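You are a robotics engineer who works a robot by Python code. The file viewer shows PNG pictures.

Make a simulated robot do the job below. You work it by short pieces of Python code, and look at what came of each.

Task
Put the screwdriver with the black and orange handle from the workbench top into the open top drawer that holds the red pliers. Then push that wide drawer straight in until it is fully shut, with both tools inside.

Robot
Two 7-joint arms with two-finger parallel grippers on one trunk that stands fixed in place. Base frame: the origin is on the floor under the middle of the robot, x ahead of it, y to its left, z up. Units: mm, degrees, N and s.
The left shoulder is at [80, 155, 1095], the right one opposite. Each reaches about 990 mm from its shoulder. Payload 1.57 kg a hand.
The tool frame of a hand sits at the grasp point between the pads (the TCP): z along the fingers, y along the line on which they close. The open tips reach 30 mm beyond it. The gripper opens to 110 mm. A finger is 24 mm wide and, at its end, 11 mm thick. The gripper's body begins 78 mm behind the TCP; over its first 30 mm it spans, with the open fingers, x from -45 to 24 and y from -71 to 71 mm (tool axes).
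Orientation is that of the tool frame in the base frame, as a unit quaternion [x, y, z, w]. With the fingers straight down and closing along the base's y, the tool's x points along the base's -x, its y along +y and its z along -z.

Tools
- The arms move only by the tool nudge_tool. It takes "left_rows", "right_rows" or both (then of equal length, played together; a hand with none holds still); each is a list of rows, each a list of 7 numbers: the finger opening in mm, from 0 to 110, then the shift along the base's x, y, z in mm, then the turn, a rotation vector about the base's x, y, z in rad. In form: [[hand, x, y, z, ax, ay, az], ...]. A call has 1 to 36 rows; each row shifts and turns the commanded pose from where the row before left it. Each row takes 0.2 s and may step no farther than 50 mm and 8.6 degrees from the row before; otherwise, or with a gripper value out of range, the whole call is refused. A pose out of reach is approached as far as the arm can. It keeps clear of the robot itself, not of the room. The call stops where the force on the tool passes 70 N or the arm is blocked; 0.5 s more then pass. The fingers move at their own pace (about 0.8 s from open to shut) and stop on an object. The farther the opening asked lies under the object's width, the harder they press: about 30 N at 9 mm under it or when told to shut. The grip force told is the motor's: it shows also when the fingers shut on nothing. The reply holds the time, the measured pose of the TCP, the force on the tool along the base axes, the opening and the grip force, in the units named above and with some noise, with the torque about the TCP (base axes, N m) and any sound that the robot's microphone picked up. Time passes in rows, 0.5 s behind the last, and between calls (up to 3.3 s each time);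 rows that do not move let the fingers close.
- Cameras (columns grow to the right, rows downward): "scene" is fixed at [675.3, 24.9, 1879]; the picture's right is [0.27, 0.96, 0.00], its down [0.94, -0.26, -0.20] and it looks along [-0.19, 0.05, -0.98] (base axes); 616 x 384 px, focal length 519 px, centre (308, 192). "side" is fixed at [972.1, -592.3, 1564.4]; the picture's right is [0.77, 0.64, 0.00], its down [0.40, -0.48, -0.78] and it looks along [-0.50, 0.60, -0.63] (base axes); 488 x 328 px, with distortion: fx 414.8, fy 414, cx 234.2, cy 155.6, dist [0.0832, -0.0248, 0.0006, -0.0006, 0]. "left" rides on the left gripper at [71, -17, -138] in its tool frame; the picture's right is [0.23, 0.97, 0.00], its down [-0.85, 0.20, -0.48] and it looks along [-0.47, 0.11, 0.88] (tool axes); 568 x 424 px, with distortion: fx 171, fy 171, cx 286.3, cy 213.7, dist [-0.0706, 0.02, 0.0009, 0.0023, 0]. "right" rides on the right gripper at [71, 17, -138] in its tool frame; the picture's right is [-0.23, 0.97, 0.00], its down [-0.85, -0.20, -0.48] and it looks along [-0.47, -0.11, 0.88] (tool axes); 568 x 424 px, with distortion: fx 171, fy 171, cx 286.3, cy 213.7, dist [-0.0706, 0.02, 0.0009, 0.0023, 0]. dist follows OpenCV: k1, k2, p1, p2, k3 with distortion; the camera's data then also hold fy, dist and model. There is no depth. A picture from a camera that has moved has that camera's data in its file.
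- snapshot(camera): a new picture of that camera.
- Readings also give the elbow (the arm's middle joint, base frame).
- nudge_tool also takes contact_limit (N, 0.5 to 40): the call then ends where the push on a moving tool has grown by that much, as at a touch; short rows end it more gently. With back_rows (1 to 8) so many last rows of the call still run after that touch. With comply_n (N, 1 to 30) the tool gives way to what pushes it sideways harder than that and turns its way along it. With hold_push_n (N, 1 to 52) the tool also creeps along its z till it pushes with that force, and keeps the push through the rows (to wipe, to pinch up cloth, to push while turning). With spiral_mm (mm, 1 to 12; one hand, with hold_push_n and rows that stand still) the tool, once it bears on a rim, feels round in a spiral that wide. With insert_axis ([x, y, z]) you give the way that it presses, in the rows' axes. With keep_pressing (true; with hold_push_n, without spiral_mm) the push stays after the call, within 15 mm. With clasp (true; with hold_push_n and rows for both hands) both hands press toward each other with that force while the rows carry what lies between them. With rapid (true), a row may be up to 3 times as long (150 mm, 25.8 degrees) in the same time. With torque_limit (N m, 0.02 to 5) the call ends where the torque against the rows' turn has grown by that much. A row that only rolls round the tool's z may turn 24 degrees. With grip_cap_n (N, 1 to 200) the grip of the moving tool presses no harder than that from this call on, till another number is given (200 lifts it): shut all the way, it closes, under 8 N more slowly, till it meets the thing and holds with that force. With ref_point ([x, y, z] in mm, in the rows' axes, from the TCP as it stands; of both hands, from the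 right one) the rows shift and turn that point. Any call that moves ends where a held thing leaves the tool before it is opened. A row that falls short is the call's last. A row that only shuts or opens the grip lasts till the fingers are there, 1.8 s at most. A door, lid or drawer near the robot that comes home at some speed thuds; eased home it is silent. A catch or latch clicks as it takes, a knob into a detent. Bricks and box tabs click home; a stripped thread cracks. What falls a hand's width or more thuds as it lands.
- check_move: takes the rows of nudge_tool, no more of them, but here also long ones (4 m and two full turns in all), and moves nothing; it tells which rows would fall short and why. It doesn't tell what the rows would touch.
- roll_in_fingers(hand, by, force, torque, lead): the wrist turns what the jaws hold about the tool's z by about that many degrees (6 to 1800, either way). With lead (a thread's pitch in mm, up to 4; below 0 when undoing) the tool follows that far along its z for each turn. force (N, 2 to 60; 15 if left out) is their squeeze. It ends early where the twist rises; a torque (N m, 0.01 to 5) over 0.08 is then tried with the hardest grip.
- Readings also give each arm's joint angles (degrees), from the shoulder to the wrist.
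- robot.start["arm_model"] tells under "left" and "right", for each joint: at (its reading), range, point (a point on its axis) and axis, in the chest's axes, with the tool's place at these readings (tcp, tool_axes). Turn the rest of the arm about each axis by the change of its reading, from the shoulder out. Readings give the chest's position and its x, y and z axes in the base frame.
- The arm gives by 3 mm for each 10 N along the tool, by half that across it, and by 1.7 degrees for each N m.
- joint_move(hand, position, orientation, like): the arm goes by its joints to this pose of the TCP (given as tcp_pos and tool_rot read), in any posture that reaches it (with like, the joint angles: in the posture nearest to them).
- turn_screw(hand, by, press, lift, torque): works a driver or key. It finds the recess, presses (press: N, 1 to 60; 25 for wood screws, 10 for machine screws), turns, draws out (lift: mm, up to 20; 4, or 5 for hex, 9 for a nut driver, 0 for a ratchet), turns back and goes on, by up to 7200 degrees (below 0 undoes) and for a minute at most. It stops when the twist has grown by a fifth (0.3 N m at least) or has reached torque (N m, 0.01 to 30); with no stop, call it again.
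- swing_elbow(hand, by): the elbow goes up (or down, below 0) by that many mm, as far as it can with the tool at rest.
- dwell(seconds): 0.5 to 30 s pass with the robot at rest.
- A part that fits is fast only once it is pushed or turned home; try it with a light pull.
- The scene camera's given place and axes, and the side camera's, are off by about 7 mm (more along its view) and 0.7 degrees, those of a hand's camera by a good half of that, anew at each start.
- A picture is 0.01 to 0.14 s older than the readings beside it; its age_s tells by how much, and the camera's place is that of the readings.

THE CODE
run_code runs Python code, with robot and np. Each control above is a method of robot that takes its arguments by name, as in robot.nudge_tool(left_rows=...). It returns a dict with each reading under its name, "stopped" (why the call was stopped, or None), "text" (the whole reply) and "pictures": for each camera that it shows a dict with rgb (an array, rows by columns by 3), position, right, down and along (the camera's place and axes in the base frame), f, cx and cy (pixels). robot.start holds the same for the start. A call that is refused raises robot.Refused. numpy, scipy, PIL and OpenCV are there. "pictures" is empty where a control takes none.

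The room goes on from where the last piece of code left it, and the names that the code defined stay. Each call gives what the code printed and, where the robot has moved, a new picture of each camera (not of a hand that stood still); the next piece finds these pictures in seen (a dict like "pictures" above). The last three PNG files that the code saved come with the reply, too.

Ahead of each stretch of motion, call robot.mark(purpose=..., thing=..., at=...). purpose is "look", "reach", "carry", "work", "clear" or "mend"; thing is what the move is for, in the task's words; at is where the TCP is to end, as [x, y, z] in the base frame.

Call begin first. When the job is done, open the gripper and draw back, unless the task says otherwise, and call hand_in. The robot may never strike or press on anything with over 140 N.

Request:
begin()

```text
The code runs in /workdir/runs/start0.
time_s: 0.0
left_tcp_pos: [488.3, 155.5, 1137.6]
left_tool_rot: [0.0, 1.0, -0.001, 0.0]
left_force: [0.4, -0.1, -0.5]
left_ft_torque: [0.02, -0.02, 0.02]
left_grip_width: 110.1
left_finger_force: 0.0
left_joint angles: [-7.2, 5.1, -0.9, 108.4, -9.8, 67.7, 10.1]
left_elbow: [154.0, 206.0, 1479.3]
right_tcp_pos: [538.3, -276.8, 1168.0]
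right_tool_rot: [0.001, 1.0, 0.0, 0.0]
right_force: [0.3, 0.4, 0.4]
right_ft_torque: [0.0, -0.02, -0.03]
right_grip_width: 110.1
right_finger_force: 0.0
right_joint angles: [7.6, 11.1, -1.4, 92.4, -9.1, 75.1, -6.7]
right_elbow: [192.5, -232.5, 1465.1]
chest position: [83.5, -0.4, 1095.8]
chest axes: [[1.0, 0.0, -0.0027], [0.0, 1.0, 0.0002], [0.0027, -0.0002, 1.0]]
at 0 s; pictures: scene, right, left, side
```

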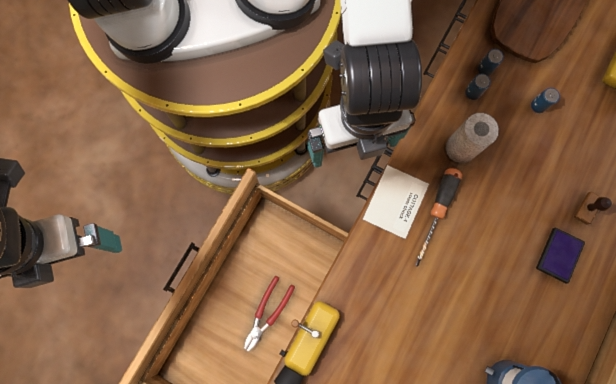

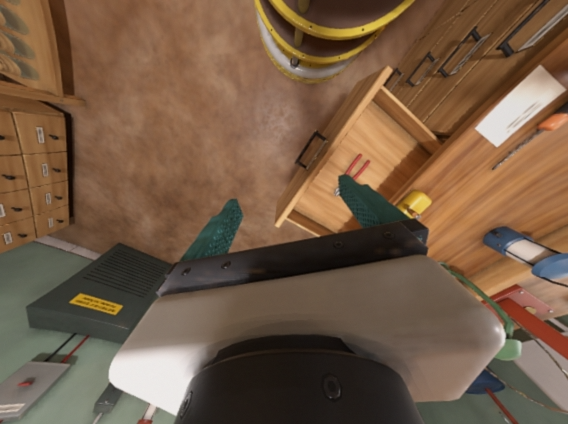

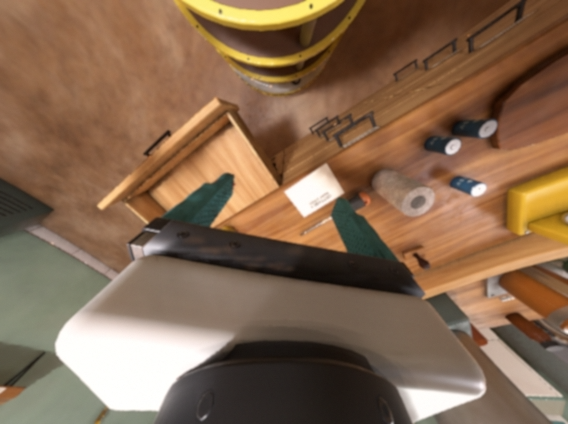

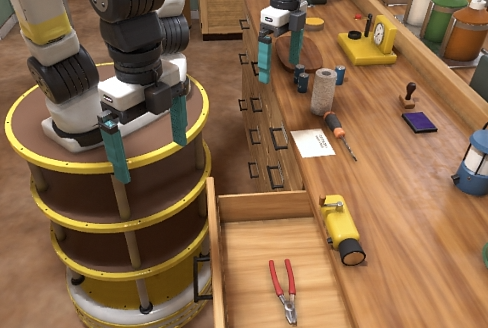

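```python
import numpy as np, cv2
from PIL import Image
S=robot.start
print(S.keys())
for k,p in S['pictures'].items():
    print(k,{a:(b if a!='rgb' else b.shape) for a,b in p.items()})
print(S['arm_model'])
def up(p,name,box=None,s=3):
    im=p['rgb']
    if box is not None:
        x0,y0,x1,y1=box; im=im[y0:y1,x0:x1]
    im=cv2.resize(im,None,fx=s,fy=s,interpolation=cv2.INTER_CUBIC)
    Image.fromarray(im).save(name)
P=S['pictures']
up(P['scene'],'a.png',s=3)
up(P['side'],'b.png',s=3)
up(P['left'],'c.png',s=3)
```

```text
dict_keys(['stopped', 'text', 'time_s', 'left_tcp_pos', 'left_tool_rot', 'left_force', 'left_ft_torque', 'left_grip_width', 'left_finger_force', 'left_joint angles', 'left_elbow', 'right_tcp_pos', 'right_tool_rot', 'right_force', 'right_ft_torque', 'right_grip_width', 'right_finger_force', 'right_joint angles', 'right_elbow', 'chest position', 'chest axes', 'pictures', 'arm_model'])
scene {'position': array([ 675.3,   24.9, 1879. ]), 'right': array([0.2675, 0.9635, 0.    ]), 'down': array([ 0.9436, -0.262 , -0.2022]), 'along': array([-0.1949,  0.0541, -0.9793]), 'f': 519.1, 'cx': 308.0, 'cy': 192.0, 'age_s': 0.119, 'rgb': (384, 616, 3)}
right {'position': array([ 467.7, -260.7, 1307.8]), 'right': array([2.265e-01, 9.740e-01, 8.000e-04]), 'down': array([ 0.8561, -0.1995,  0.4768]), 'along': array([ 0.4645, -0.1074, -0.879 ]), 'f': 171.0, 'cx': 286.3, 'cy': 213.7, 'fy': 171.0, 'dist': array([-0.0706,  0.02  ,  0.0009,  0.0023,  0.    ]), 'model': 'radial', 'age_s': 0.106, 'rgb': (424, 568, 3)}
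left {'position': array([ 417.9,  138.2, 1276.1]), 'right': array([-2.281e-01,  9.736e-01, -3.000e-04]), 'down': array([0.8555, 0.2006, 0.4774]), 'along': array([ 0.4648,  0.1086, -0.8787]), 'f': 171.0, 'cx': 286.3, 'cy': 213.7, 'fy': 171.0, 'dist': array([-0.0706,  0.02  ,  0.0009,  0.0023,  0.    ]), 'model': 'radial', 'age_s': 0.113, 'rgb': (424, 568, 3)}
side {'position': array([ 972.1, -592.3, 1564.4]), 'right': array([0.7693, 0.6389, 0.    ]), 'down': array([ 0.4   , -0.4816, -0.7798]), 'along': array([-0.4982,  0.5999, -0.626 ]), 'f': 414.8, 'cx': 234.2, 'cy': 155.6, 'fy': 414.0, 'dist': array([ 0.0832, -0.0248,  0.0006, -0.0006,  0.    ]), 'model': 'radial', 'age_s': 0.112, 'rgb': (328, 488, 3)}
{'left': {'at': [-7.18, 5.13, -0.89, 108.43, -9.78, 67.65, 10.11], 'range': [[-129.0, 129.0], [-84.0, 118.0], [-147.0, 147.0], [2.0, 147.0], [-164.0, 164.0], [-115.0, 115.0], [-172.0, 172.0]], 'point': [[-2.6, 131.3, -147.8], [-3.0, 155.2, 0.3], [7.1, 172.6, 116.2], [68.9, 208.5, 384.1], [185.6, 194.4, 377.4], [401.4, 156.0, 288.5], [401.7, 155.9, 218.5]], 'axis': [[-0.0027, 0.1595, 0.9872], [0.1254, 0.9795, -0.1579], [-0.086, -0.1479, -0.9853], [0.1101, 0.9815, -0.1569], [-0.9122, 0.1624, 0.3761], [0.1755, 0.9845, 0.0005], [-0.0044, 0.0003, 1.0]], 'slides': [False, False, False, False, False, False, False], 'tcp': [402.5, 155.9, 45.5], 'tool_axes': [[-1.0, -0.0001, -0.0044], [-0.0001, 1.0, -0.0003], [0.0044, -0.0003, -1.0]]}, 'right': {'at': [7.59, 11.15, -1.36, 92.38, -9.09, 75.12, -6.68], 'range': [[-129.0, 129.0], [-84.0, 118.0], [-147.0, 147.0], [2.0, 147.0], [-164.0, 164.0], [-115.0, 115.0], [-172.0, 172.0]], 'point': [[-2.6, -130.9, -147.7], [-3.0, -154.8, 0.4], [19.3, -176.1, 113.9], [108.5, -230.5, 370.7], [224.3, -250.2, 379.4], [451.6, -276.8, 319.7], [451.9, -276.9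, 249.7]], 'axis': [[0.0027, 0.1591, -0.9873], [0.1316, 0.9786, 0.1581], [0.189, -0.1813, 0.9651], [0.1547, 0.976, 0.153], [0.961, -0.1127, -0.2525], [0.1165, 0.9932, 0.0002], [0.0045, -0.0003, -1.0]], 'slides': [False, False, False, False, False, False, False], 'tcp': [452.7, -276.9, 76.7], 'tool_axes': [[-1.0, 0.0001, -0.0045], [0.0001, 1.0, -0.0003], [0.0045, -0.0003, -1.0]]}}
at 0 s; pictures: a.png, b.png, c.png
```

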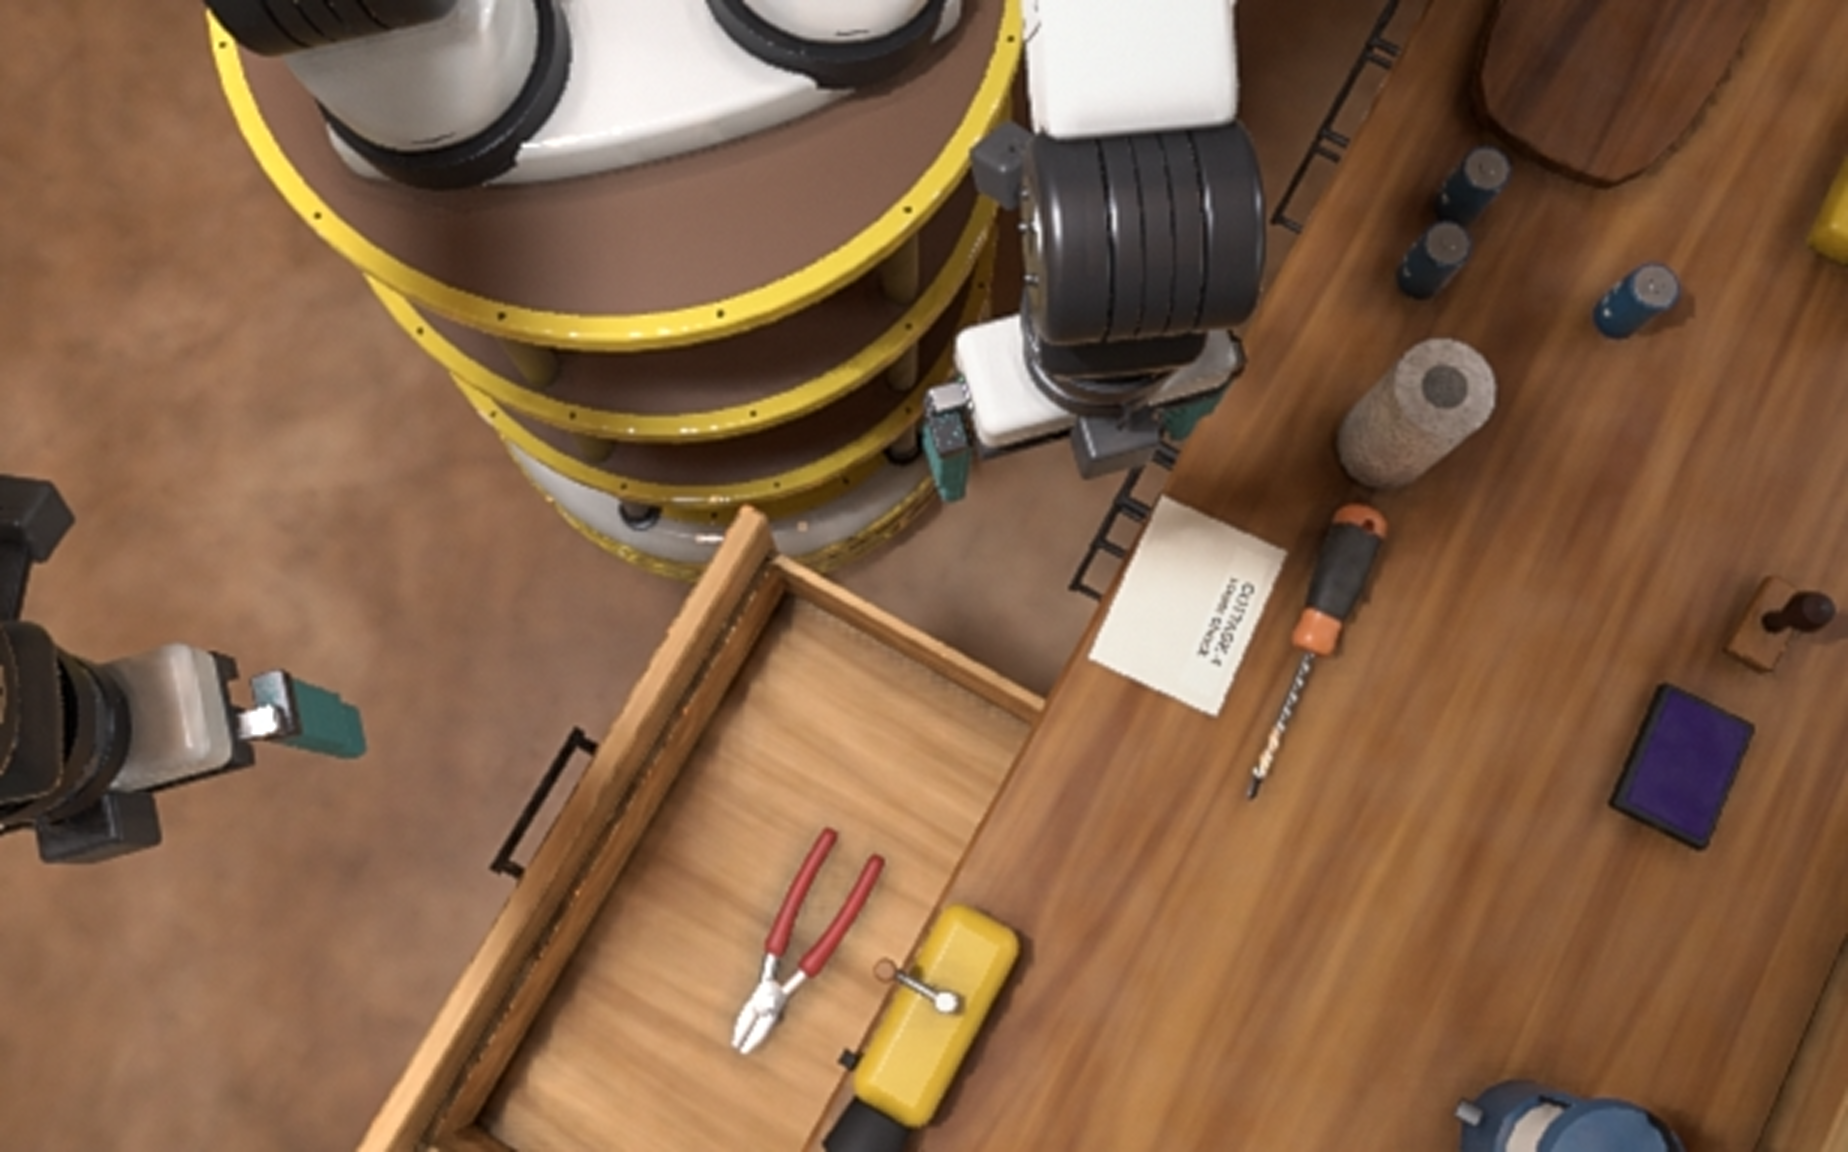

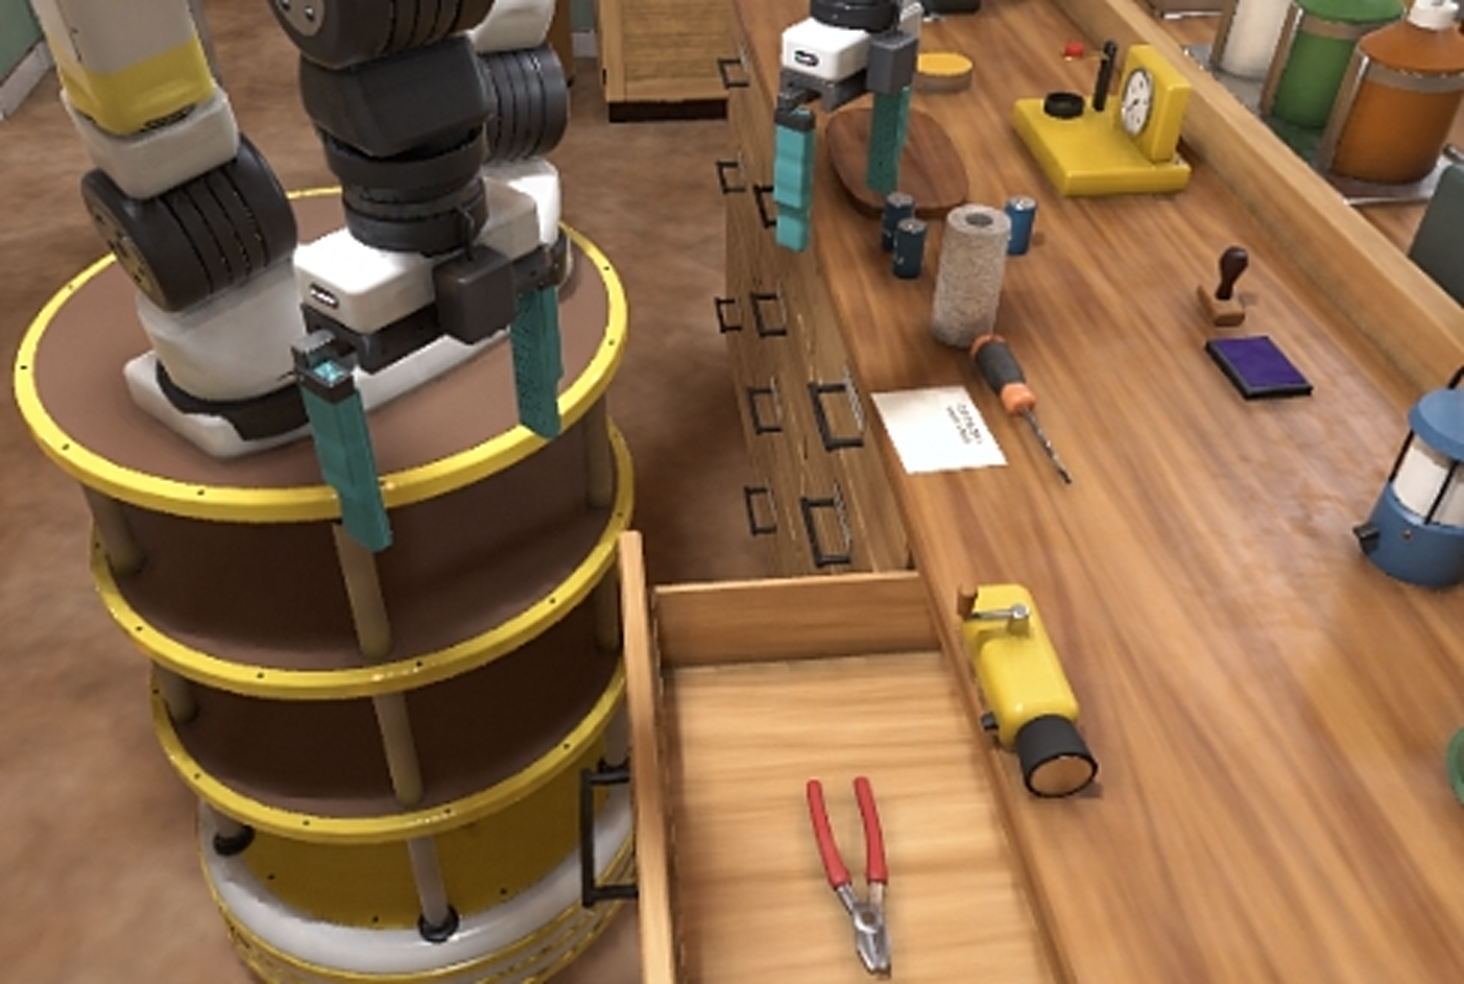

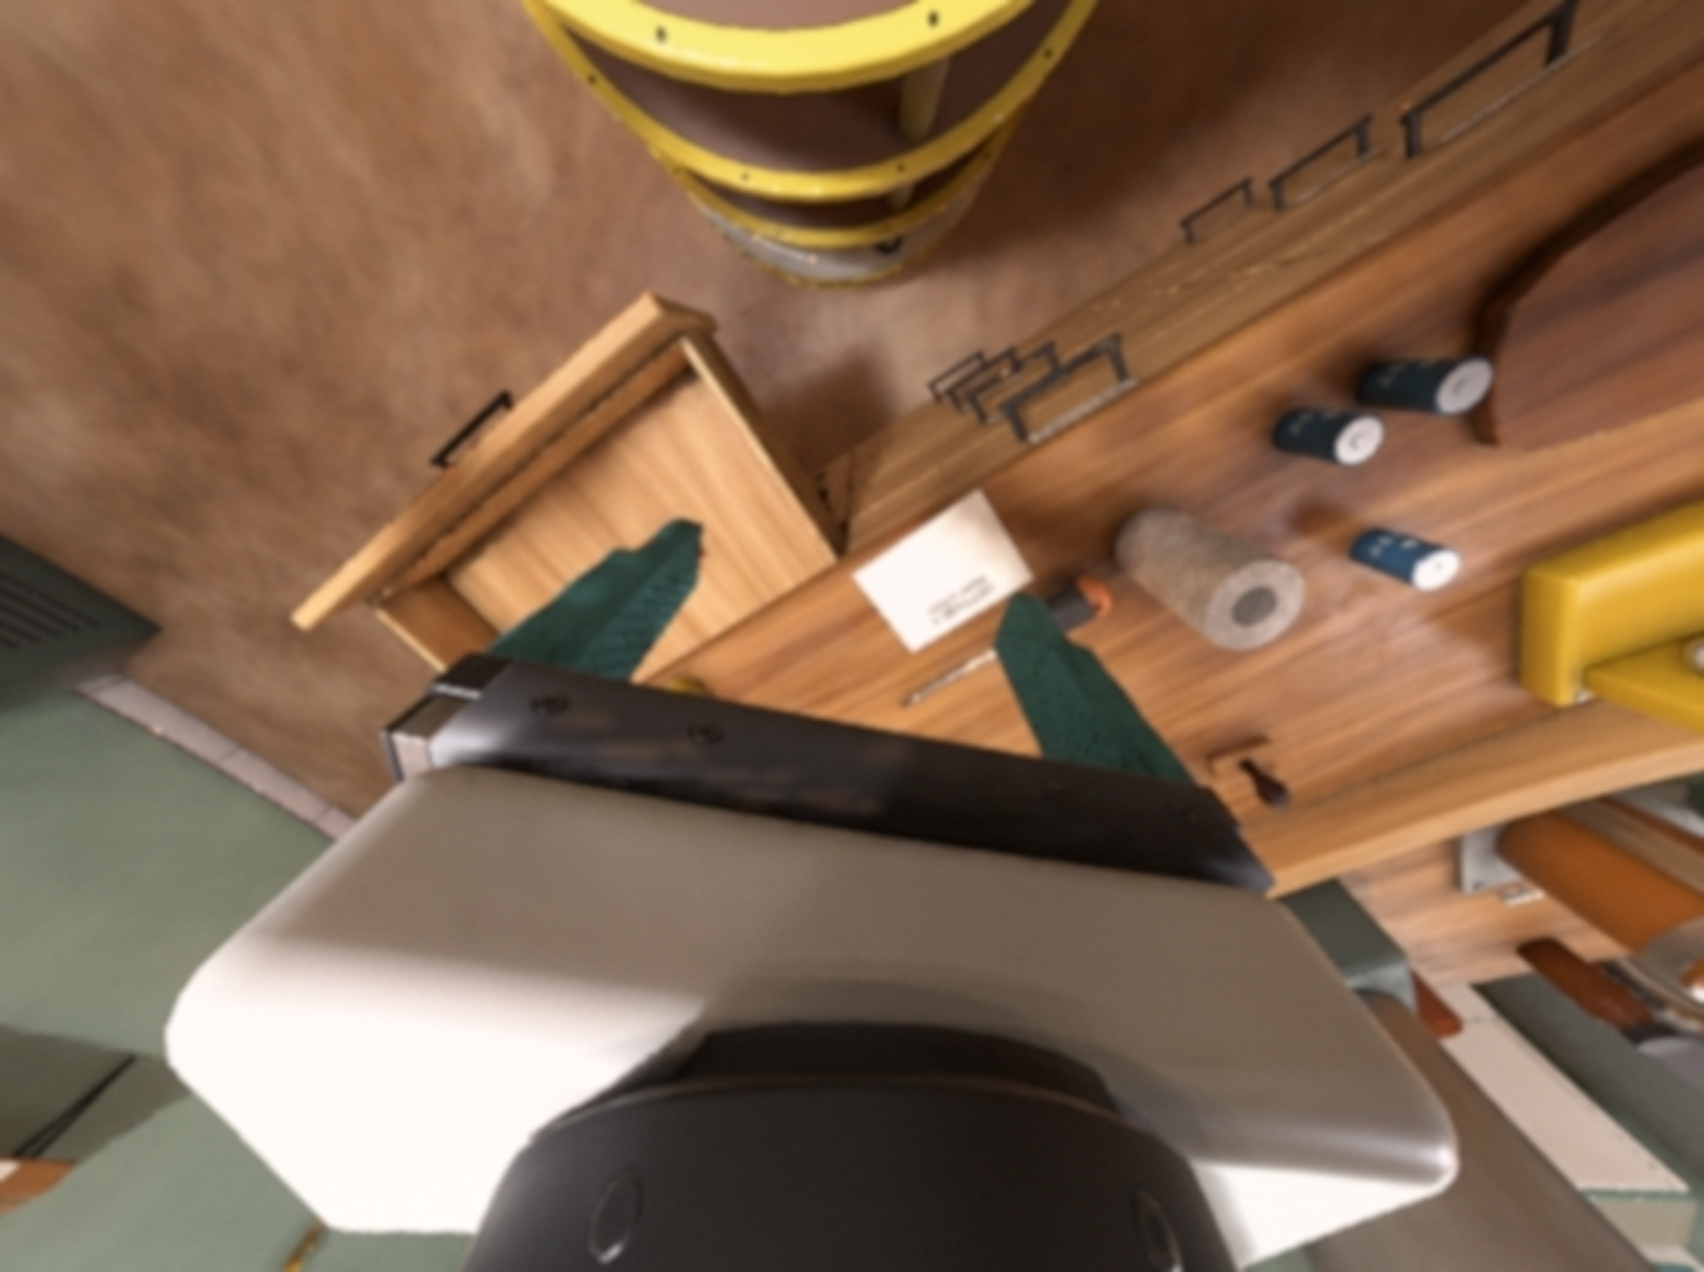

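```python
def ray(p,u,v):
    K=np.array([[p['f'],0,p['cx']],[0,p.get('fy',p['f']),p['cy']],[0,0,1]])
    d=np.array(p.get('dist',np.zeros(5)),float)
    n=cv2.undistortPointsIter(np.array([[[u,v]]],float),K,d,None,None,(3,100,1e-10))[0,0]
    r=n[0]*p['right']+n[1]*p['down']+p['along']
    return np.array(p['position'],float),r/np.linalg.norm(r)
def proj(p,X):
    X=np.atleast_2d(X).astype(float)-p['position']
    c=np.stack([X@p['right'],X@p['down'],X@p['along']],1)
    K=np.array([[p['f'],0,p['cx']],[0,p.get('fy',p['f']),p['cy']],[0,0,1]])
    d=np.array(p.get('dist',np.zeros(5)),float)
    return cv2.projectPoints(c,np.zeros(3),np.zeros(3),K,d)[0][:,0]
def tri(obs):
    A=np.zeros((3,3));b=np.zeros(3);R=[]
    for p,u,v in obs:
        o,r=ray(p,u,v);M=np.eye(3)-np.outer(r,r);A+=M;b+=M@o;R.append((o,M))
    X=np.linalg.solve(A,b)
    return X.round(1),[round(float(np.linalg.norm(M@(X-o))),1) for o,M in R]
def onz(p,u,v,z):
    o,r=ray(p,u,v);return (o+r*(z-o[2])/r[2]).round(1)
def T(c,u,v,s=3): return (P[c],(u+.5)/s-.5,(v+.5)/s-.5)
pts={
'tip':[T('scene',1251,798),T('side',1068,483),T('left',905,705)],
'paperA':[T('scene',1165,495),T('side',871,394),T('left',979,489)],
'paperB':[T('scene',1287,551),T('side',964,387),T('left',1032,577)],
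'paperC':[T('scene',1217,716),T('side',1007,464),T('left',914,651)],
'paperD':[T('scene',1089,657),T('side',906,473),T('left',853,572)],
'roll top':[T('scene',1444,386),T('side',978,218),T('left',1254,604)],
'front corner':[T('scene',750,510),T('side',630,535),T('left',655,298)],
'plier h1':[T('scene',829,832),T('side',814,783)],
'plier h2':[T('scene',877,858),T('side',862,780)],
'plier tip':[T('scene',742,1050),T('side',878,972)],
'side wall front':[T('scene',778,560),T('side',655,590),T('left',688,338)],
'handle end':[T('scene',1364,508),T('side',983,338),T('left',1108,592)],
'handle neck':[T('scene',1312,652),T('side',1025,410)],
'dh1':[T('scene',578,732),T('side',587,774),T('left',505,394)],
'dh2':[T('scene',496,868),T('side',590,902),T('left',436,461)],
'crank':[T('scene',946,1001),T('side',1018,613)],
'crank knob':[T('scene',884,970),T('side',967,590)],
}
for k,o in pts.items(): print(k,*tri(o), tri(o[:2])[0])
up(P['right'],'a.png',s=3)
up(P['scene'],'b.png',box=(380,100,520,280),s=7)
up(P['side'],'c.png',box=(280,50,400,180),s=8)
```

```text
tip [677.7 242.1 884.6] [7.5, 5.8, 2.1] [676.3 244.  880.5]
paperA [474.4 246.4 883.7] [7.9, 5.7, 3.4] [470.7 251.1 878.2]
paperB [532.8 313.6 881.3] [9.2, 7.5, 3.1] [530.  318.3 876.5]
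paperC [622.7 236.8 880.7] [7.9, 6.4, 2.3] [620.6 240.3 875.6]
paperD [562.9 168.2 881.9] [6.7, 5.8, 2.1] [561.  171.2 877.6]
roll top [ 480.5  397.2 1006.2] [7.6, 6.2, 3.5] [ 478.4  400.8 1004.6]
front corner [402.1 -17.3 846.1] [9.7, 8.0, 2.0] [399.8 -16.4 843.4]
plier h1 [615.6 -28.2 691.9] [7.7, 7.7] [615.6 -28.2 691.9]
plier h2 [644.1   1.6 690.1] [8.0, 8.0] [644.1   1.6 690.1]
plier tip [ 749.8 -131.4  687.2] [6.1, 6.1] [ 749.8 -131.4  687.2]
side wall front [424.6  -9.8 786.6] [7.5, 6.1, 1.5] [423.5  -9.7 785.6]
handle end [522.1 363.6 907.6] [8.2, 6.1, 2.4] [519.4 367.  903.2]
handle neck [598.4 310.1 885.2] [7.1, 7.1] [598.4 310.1 885.2]
dh1 [ 504.6 -180.7  766.3] [8.2, 6.2, 2.4] [ 501.9 -180.   761.8]
dh2 [ 582.2 -257.7  764.2] [8.4, 6.0, 2.6] [ 579.9 -257.7  759.9]
crank [740.3  23.2 935.7] [5.6, 5.6] [740.3  23.2 935.7]
crank knob [712.7  -6.  962.8] [5.7, 5.7] [712.7  -6.  962.8]
at 0 s; pictures: a.png, b.png, c.png
```

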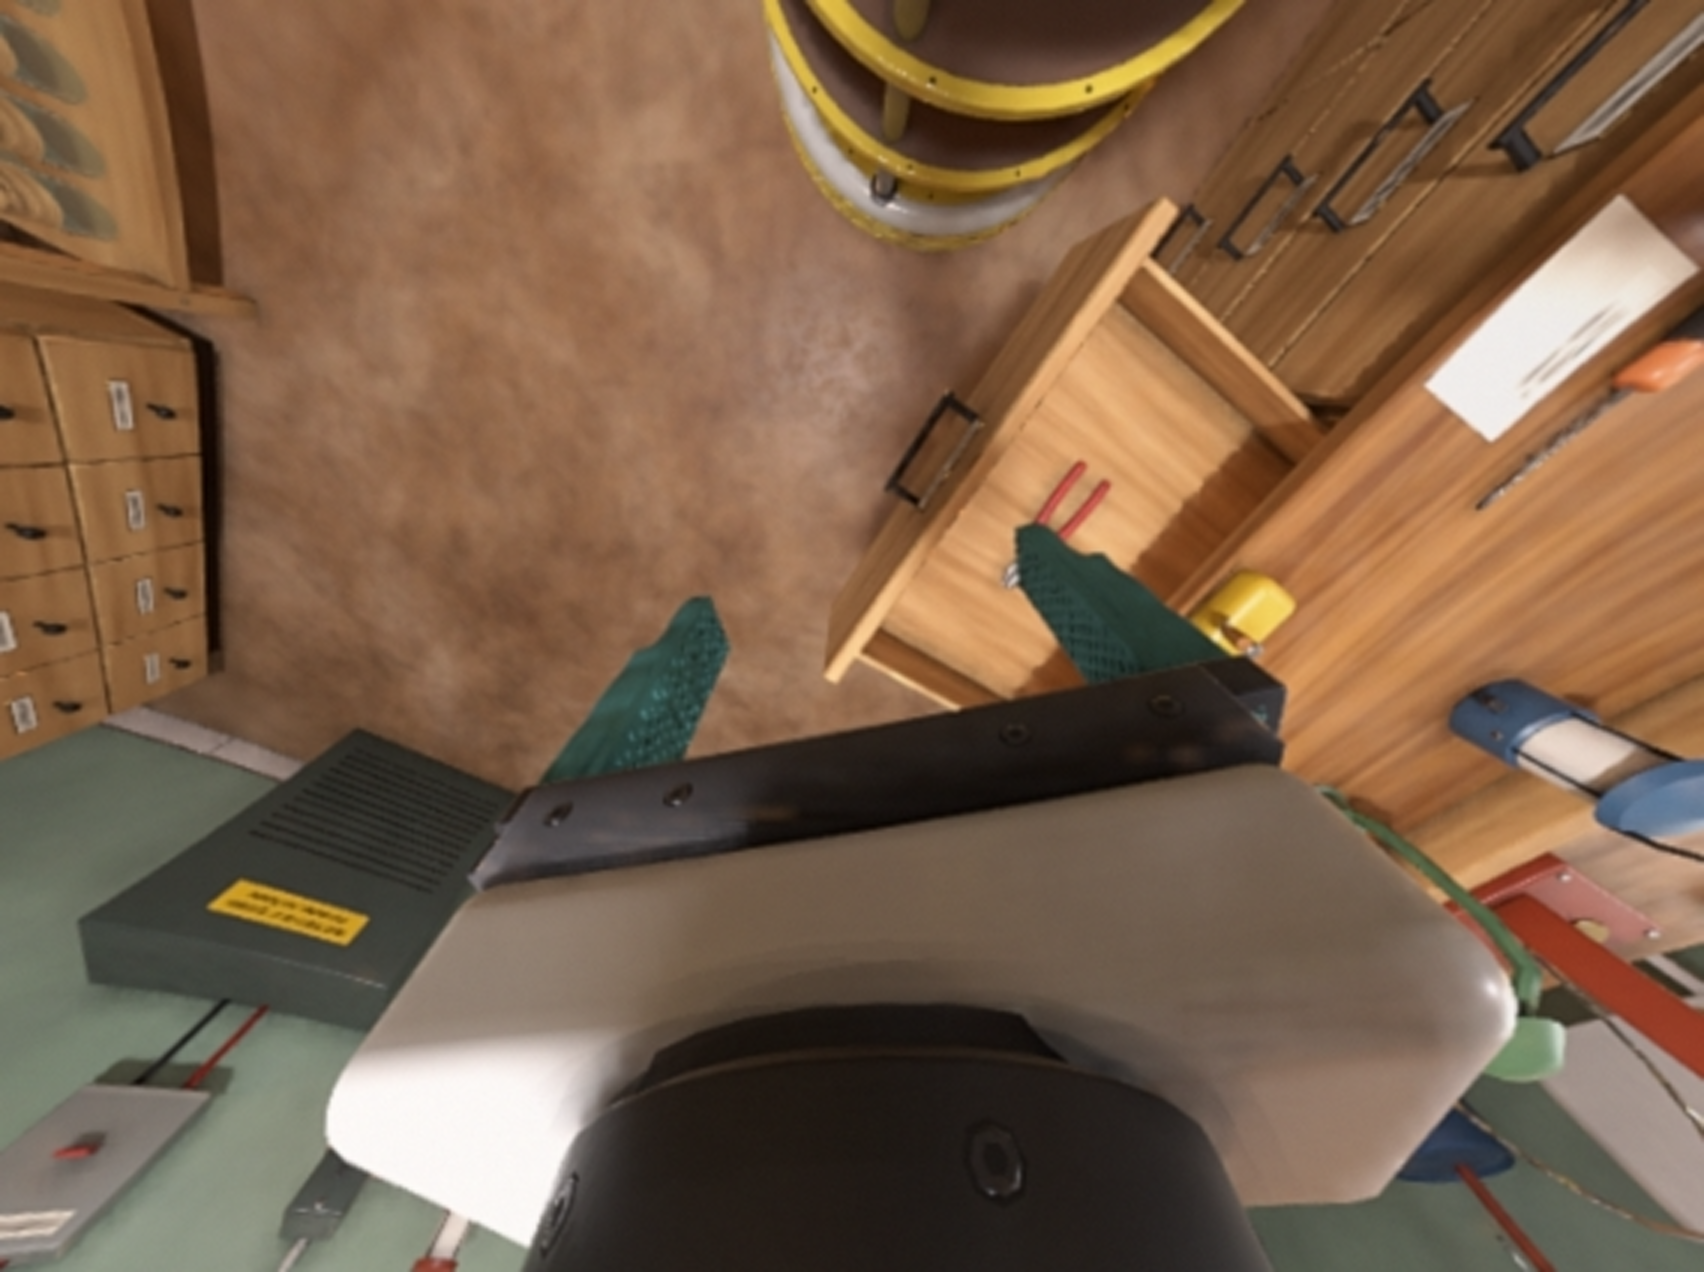

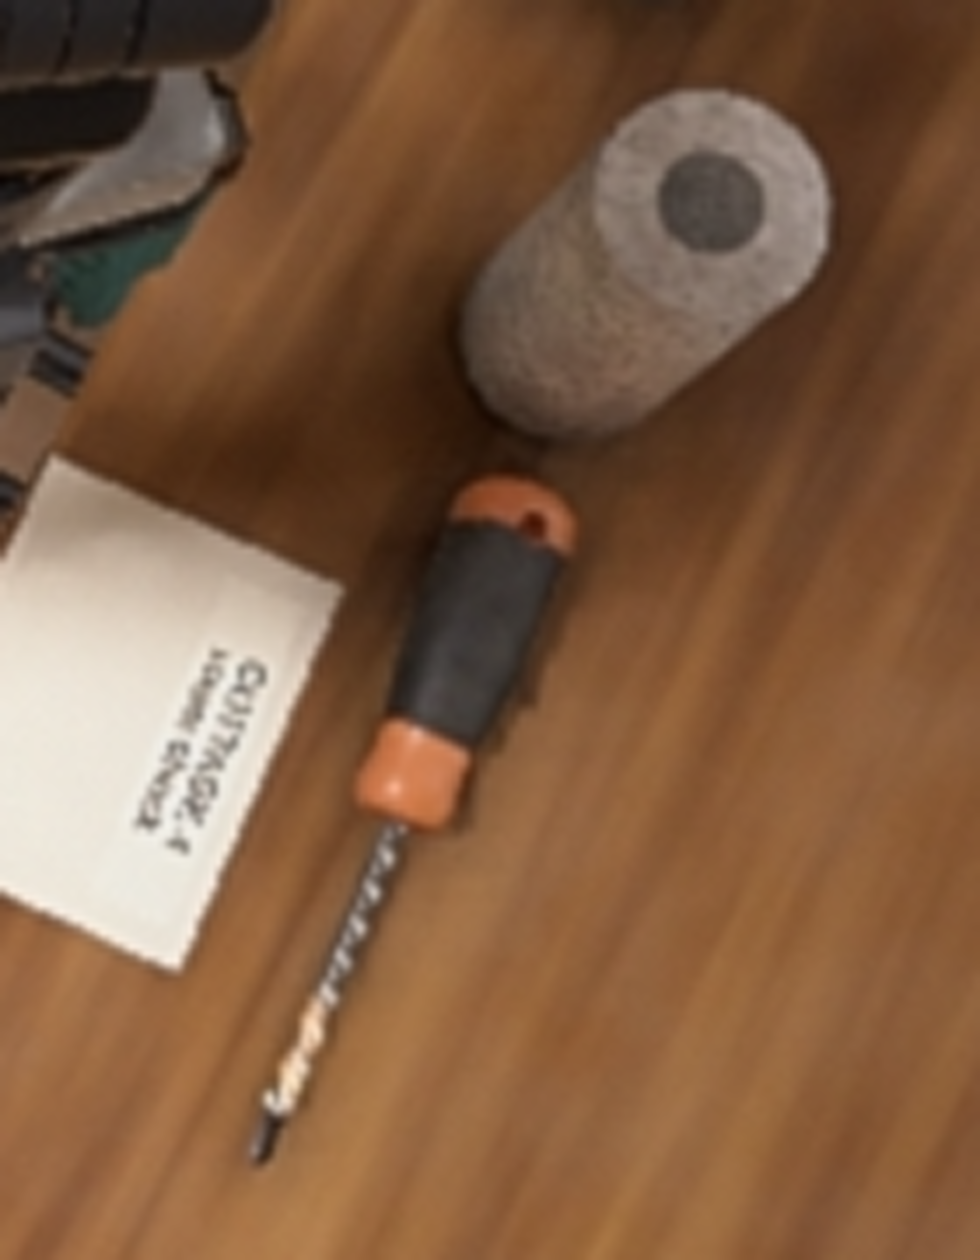

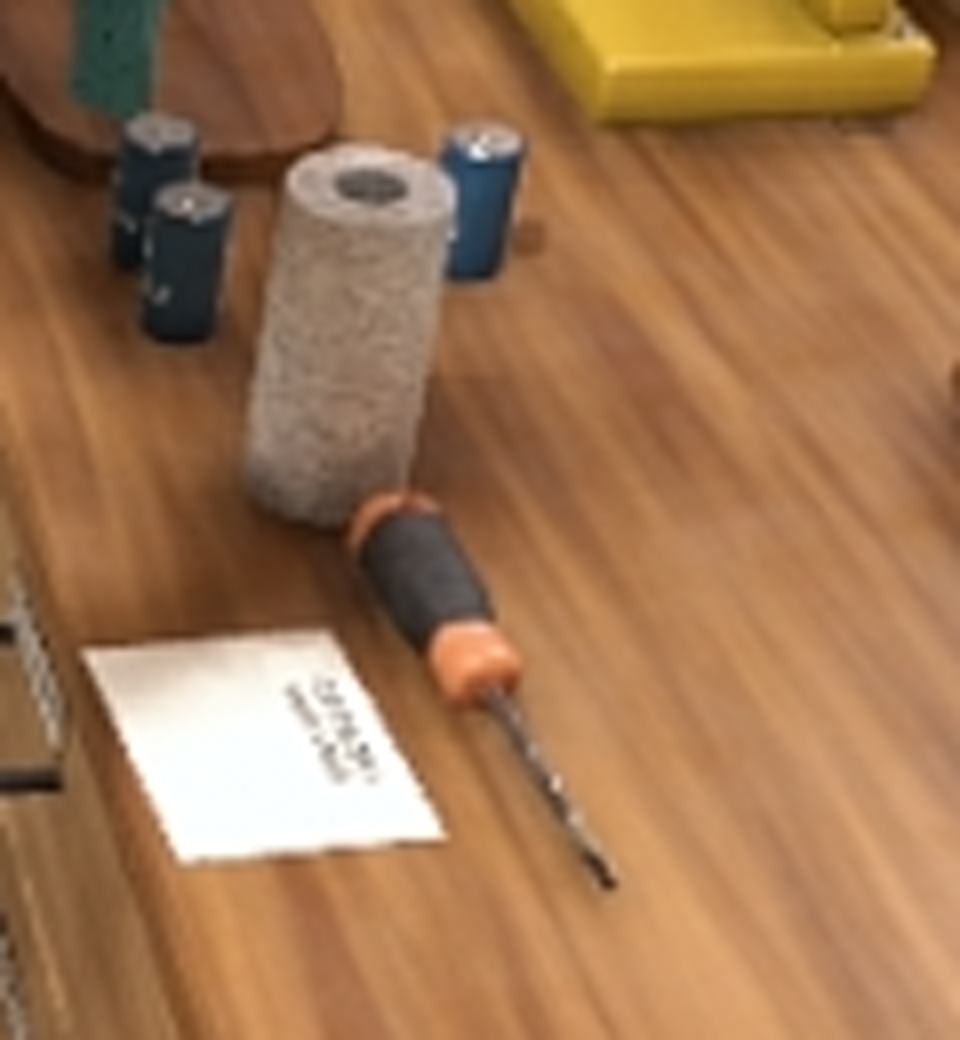

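```python
from scipy.optimize import least_squares
from scipy.spatial.transform import Rotation as Rot
obs={
'tip':[('scene',1251,798),('side',1068,483),('left',905,705),('right',1479,508)],
'paperA':[('scene',1165,495),('side',871,394),('left',979,489),('right',1620,195)],
'paperB':[('scene',1287,551),('side',964,387),('left',1032,577),('right',1699,268)],
'paperC':[('scene',1217,716),('side',1007,464),('left',914,651),('right',1491,441)],
'paperD':[('scene',1089,657),('side',906,473),('left',853,572),('right',1425,385)],
'roll top':[('scene',1444,386),('side',978,218),('left',1254,604)],
'front corner':[('scene',750,510),('side',630,535),('left',655,298),('right',1168,202)],
'front corner2':[('left',297,622),('right',832,678)],
'plier h1':[('scene',829,832),('side',814,783),('right',1081,465)],
'plier h2':[('scene',877,858),('side',862,780),('right',1106,484)],
'plier tip':[('scene',742,1050),('side',878,972)],
'side wall front':[('scene',778,560),('side',655,590),('left',688,338),('right',1148,262)],
'dh1':[('scene',578,732),('side',587,774),('left',505,394),('right',948,394)],
'dh2':[('scene',496,868),('side',590,902),('left',436,461),('right',890,487)],
'crank':[('scene',946,1001),('side',1018,613),('right',1250,650)],
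'bat1':[('scene',1447,243),('side',911,225),('left',1359,438)],
'bat2':[('scene',1486,168),('side',900,200),('left',1464,386)],
'bat3':[('scene',1655,286),('side',1021,204),('left',1436,569)],
}
cams=['scene','side','left','right']
def adj(p,d):
    q=dict(p);R=Rot.from_rotvec(d[3:]).as_matrix()
    q['position']=p['position']+d[:3]
    for a in('right','down','along'):q[a]=R@p[a]
    return q
names=list(obs)
X0=np.array([tri([T(*o) for o in obs[k]])[0] for k in names])
def res(x):
    C={c:adj(P[c],x[6*i:6*i+6]) for i,c in enumerate(cams)}
    X=x[24:].reshape(-1,3);r=[]
    for i,c in enumerate(cams):
        s=1 if i<2 else .55
        r+=list(x[6*i:6*i+3]/(5*s))+list(x[6*i+3:6*i+6]/(np.radians(.5)*s))
    for k,Xk in zip(names,X):
        for c,u,v in obs[k]:
            r+=list((proj(C[c],Xk)[0]-np.array(T(c,u,v)[1:]))/0.6)
    z=[X[names.index('paper'+a)][2] for a in 'ABCD'];r+=list((np.array(z)-np.mean(z))/.5)
    r.append((X[names.index('dh1')][2]-X[names.index('dh2')][2])/.7)
    r.append((X[names.index('front corner')][2]-X[names.index('front corner2')][2])/1.5)
    return np.array(r)
sol=least_squares(res,np.r_[np.zeros(24),X0.ravel()],loss='soft_l1',x_scale='jac')
x=sol.x;print(sol.cost)
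D={c:x[6*i:6*i+6] for i,c in enumerate(cams)}
for c in cams:print(c,D[c][:3].round(1),np.degrees(D[c][3:]).round(2))
C={c:adj(P[c],D[c]) for c in cams}
XX=dict(zip(names,x[24:].reshape(-1,3)))
for k in names:print(k,XX[k].round(1),[np.round(proj(C[c],XX[k])[0]-np.array(T(c,u,v)[1:]),1).tolist() for c,u,v in obs[k]])
```

```text
24.309377872012043
scene [ 1.1 -2.3 -4.1] [ 0.23 -0.51 -0.22]
side [ 0.6 -0.9  0.3] [-0.09  0.1   0.08]
left [ 1.   1.3 -0.9] [ 0.16  0.11 -0.03]
right [-1.7 -0.2  2.1] [-0.03 -0.02  0.28]
tip [681.2 242.8 882.4] [[0.3, -0.1], [0.2, -0.2], [-0.8, -0.2], [-0.1, -0.0]]
paperA [477.2 248.6 878.4] [[-0.6, 0.2], [0.4, 0.5], [0.4, -0.2], [0.2, 0.0]]
paperB [535.2 315.6 878.4] [[0.0, 0.2], [-0.5, -0.2], [0.5, -0.1], [-0.0, 0.3]]
paperC [625.7 238.  878.3] [[-0.1, 0.0], [-0.1, -0.3], [-0.1, -0.1], [0.2, 0.3]]
paperD [566.4 169.9 878.5] [[-0.2, -0.2], [0.4, 0.1], [0.3, 0.4], [-0.4, -0.4]]
roll top [ 483.5  398.3 1003.7] [[-0.2, 0.0], [-0.2, 0.6], [0.4, 0.3]]
front corner [404.5 -16.2 843.5] [[0.7, 0.1], [-0.7, -0.5], [-0.4, 0.1], [-0.1, 0.1]]
front corner2 [ 749.2 -357.2  844.2] [[0.4, -0.2], [-0.4, 0.2]]
plier h1 [620.5 -28.6 691.7] [[0.0, 0.1], [-0.3, 0.1], [0.4, 0.0]]
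plier h2 [649.1   0.9 690.3] [[0.1, 0.3], [-0.4, 0.1], [0.4, -0.1]]
plier tip [ 754.5 -131.4  687.8] [[-0.2, -0.3], [0.4, 0.0]]
side wall front [429.   -8.6 784.9] [[0.5, -0.4], [0.6, -0.0], [-0.8, 1.1], [-3.0, -2.4]]
dh1 [ 506.8 -180.3  760.4] [[-0.2, 0.0], [-0.1, 0.4], [0.3, -0.2], [0.5, 0.0]]
dh2 [ 584.6 -256.8  760.2] [[0.2, 0.1], [0.1, -0.4], [-0.2, -0.3], [-0.5, 0.7]]
crank [744.6  21.8 936.7] [[-0.2, 0.2], [0.0, 0.2], [0.7, -0.4]]
bat1 [378.1 461.3 937.1] [[-0.1, -0.2], [0.1, 0.2], [0.0, 0.1]]
bat2 [336.6 503.  937.8] [[0.1, -0.0], [-0.1, -0.2], [-0.1, -0.1]]
bat3 [441.5 581.2 935.4] [[0.1, -0.1], [0.1, -0.2], [-0.2, -0.1]]
at 0 s; pictures: none, as the robot has not moved
```

```python
d=XX['front corner2']-XX['front corner'];e=np.array([d[0],d[1],0]);e/=np.linalg.norm(e);n=np.array([-e[1],e[0],0])
print(e,n,np.degrees(np.arctan2(n[1],n[0])))
def B(X):X=np.array(X);return np.array([X@e,X@n,X[2]]).round(1)
def W(a,b,z):return a*e+b*n+np.array([0,0,z])
for k in names:print(k,B(XX[k]))
def Z(c,u,v,z,s=3,off=(0,0)):
    return onz(C[c],(u+.5)/s-.5+off[0],(v+.5)/s-.5+off[1],z)
print('bench edge')
for u,v in[(1045,705),(950,880),(803,1150),(1165,485),(1300,240),(1420,20)]:print(B(Z('scene',u,v,878)))
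for u,v in[(920,572),(1000,800),(1060,980),(860,380),(800,200)]:print('side',B(Z('side',u,v,878)))
print('handle')
for z in(893,):
  for nm,u,v in[('end',522,478),('neck',400,823),('l1',452,520),('r1',568,560),('l2',418,610),('r2',540,640),('l3',385,718),('r3',472,745),('l4',357,785),('r4',455,815),('tip',258,1162)]:
    X=Z('scene',u,v,z,7,(380,100));print(nm,X,B(X))
print('floor',[B(Z('side',u,v,684)) for u,v in[(668,668),(938,652)]],[B(Z('scene',u,v,684)) for u,v in[(793,595),(1030,725),(485,1120)]])
print('wall top',[B(Z('scene',u,v,790)) for u,v in[(778,560),(1043,705)]],[B(Z('side',u,v,790)) for u,v in[(655,590),(915,575)]],[B(Z('right',u,v,790)) for u,v in[(1148,262),(1310,418),(862,655),(955,708)]])
print('torch',[B(Z('scene',u,v,925)) for u,v in[(950,905),(1020,935),(855,1085),(925,1125)]])
# rectified top views
def ortho(p,z,a0,a1,b0,b1,s=1.5):
    A,Bb=np.meshgrid(np.arange(a0,a1,1/s),np.arange(b1,b0,-1/s))
    X=A[...,None]*e+Bb[...,None]*n+np.array([0,0,z])
    uv=proj(p,X.reshape(-1,3)).reshape(*A.shape,2).astype(np.float32)
    im=cv2.remap(p['rgb'],uv[...,0],uv[...,1],cv2.INTER_CUBIC)
    for a in range(int(np.ceil(a0/50))*50,a1,50):
        cv2.line(im,(int((a-a0)*s),0),(int((a-a0)*s),10),(0,255,255));cv2.putText(im,str(a),(int((a-a0)*s)-12,24),0,.4,(0,255,255))
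    for b in range(int(np.ceil(b0/50))*50,b1,50):
        cv2.line(im,(0,int((b1-b)*s)),(10,int((b1-b)*s)),(0,255,255));cv2.putText(im,str(b),(12,int((b1-b)*s)+4),0,.4,(0,255,255))
    return im
Image.fromarray(np.vstack([ortho(C[c],893,0,350,560,700,3) for c in('scene','side','left')])).save('a.png')
Image.fromarray(np.vstack([ortho(C[c],684,250,850,220,620,1.2) for c in('scene','side','right')])).save('b.png')
```

```text
[ 0.71091527 -0.70327766  0.        ] [0.70327766 0.71091527 0.        ] 45.30943348353663
tip [313.5 651.6 882.4]
paperA [164.5 512.3 878.4]
paperB [158.5 600.7 878.4]
paperC [277.4 609.2 878.3]
paperD [283.2 519.2 878.5]
roll top [  63.6  623.2 1003.7]
front corner [299.  272.9 843.5]
front corner2 [783.8 272.9 844.2]
plier h1 [461.3 416.1 691.7]
plier h2 [460.8 457.2 690.3]
plier tip [628.8 437.2 687.8]
side wall front [311.  295.6 784.9]
dh1 [487.1 228.3 760.4]
dh2 [596.2 228.6 760.2]
crank [514.  539.2 936.7]
bat1 [-55.6 593.9 937.1]
bat2 [-114.5  594.3  937.8]
bat3 [-94.8 723.7 935.4]
bench edge
[324.5 509.4 878. ]
[450.8 509.1 878. ]
[635.3 508.5 878. ]
[157.3 510.  878. ]
[-41.2 511.8 878. ]
[-230.6  512.5  878. ]
side [406.3 501.6 878. ]
side [623.4 502.9 878. ]
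side [746.4 501.6 878. ]
side [137.4 506.1 878. ]
side [-242.5  507.3  878. ]
handle
end [520.9 369.  893. ] [110.8 628.7 893. ]
neck [603.9 305.3 893. ] [214.6 641.8 893. ]
l1 [527.1 346.3 893. ] [131.2 616.9 893. ]
r1 [546.6 373.7 893. ] [125.8 650.1 893. ]
l2 [548.8 329.1 893. ] [158.7 619.9 893. ]
r2 [565.9 358.8 893. ] [150.  653.1 893. ]
l3 [575.1 310.6 893. ] [190.4 625.3 893. ]
r3 [588.7 331.3 893. ] [185.5 649.5 893. ]
l4 [590.7 297.3 893. ] [210.9 626.8 893. ]
r4 [605.9 320.6 893. ] [205.3 654.  893. ]
tip [680.8 239.4 893. ] [315.6 649.  893. ]
floor [array([313.1, 303.5, 684. ]), array([317.4, 560.4, 684. ])] [array([316.4, 300.9, 684. ]), array([316.3, 510. , 684. ]), array([762.3, 298.7, 684. ])]
wall top [array([312.8, 295.9, 790. ]), array([312.8, 509.7, 790. ])] [array([316.1, 293.9, 790. ]), array([319.7, 526.8, 790. ])] [array([312.4, 304.3, 790. ]), array([313.9, 530.3, 790. ]), array([767.7, 302.6, 790. ]), array([771.2, 441. , 790. ])]
torch [array([464.3, 515.3, 925. ]), array([459.5, 560.2, 925. ]), array([581.3, 516.2, 925. ]), array([581. , 562.8, 925. ])]
at 0 s; pictures: a.png, b.png
```

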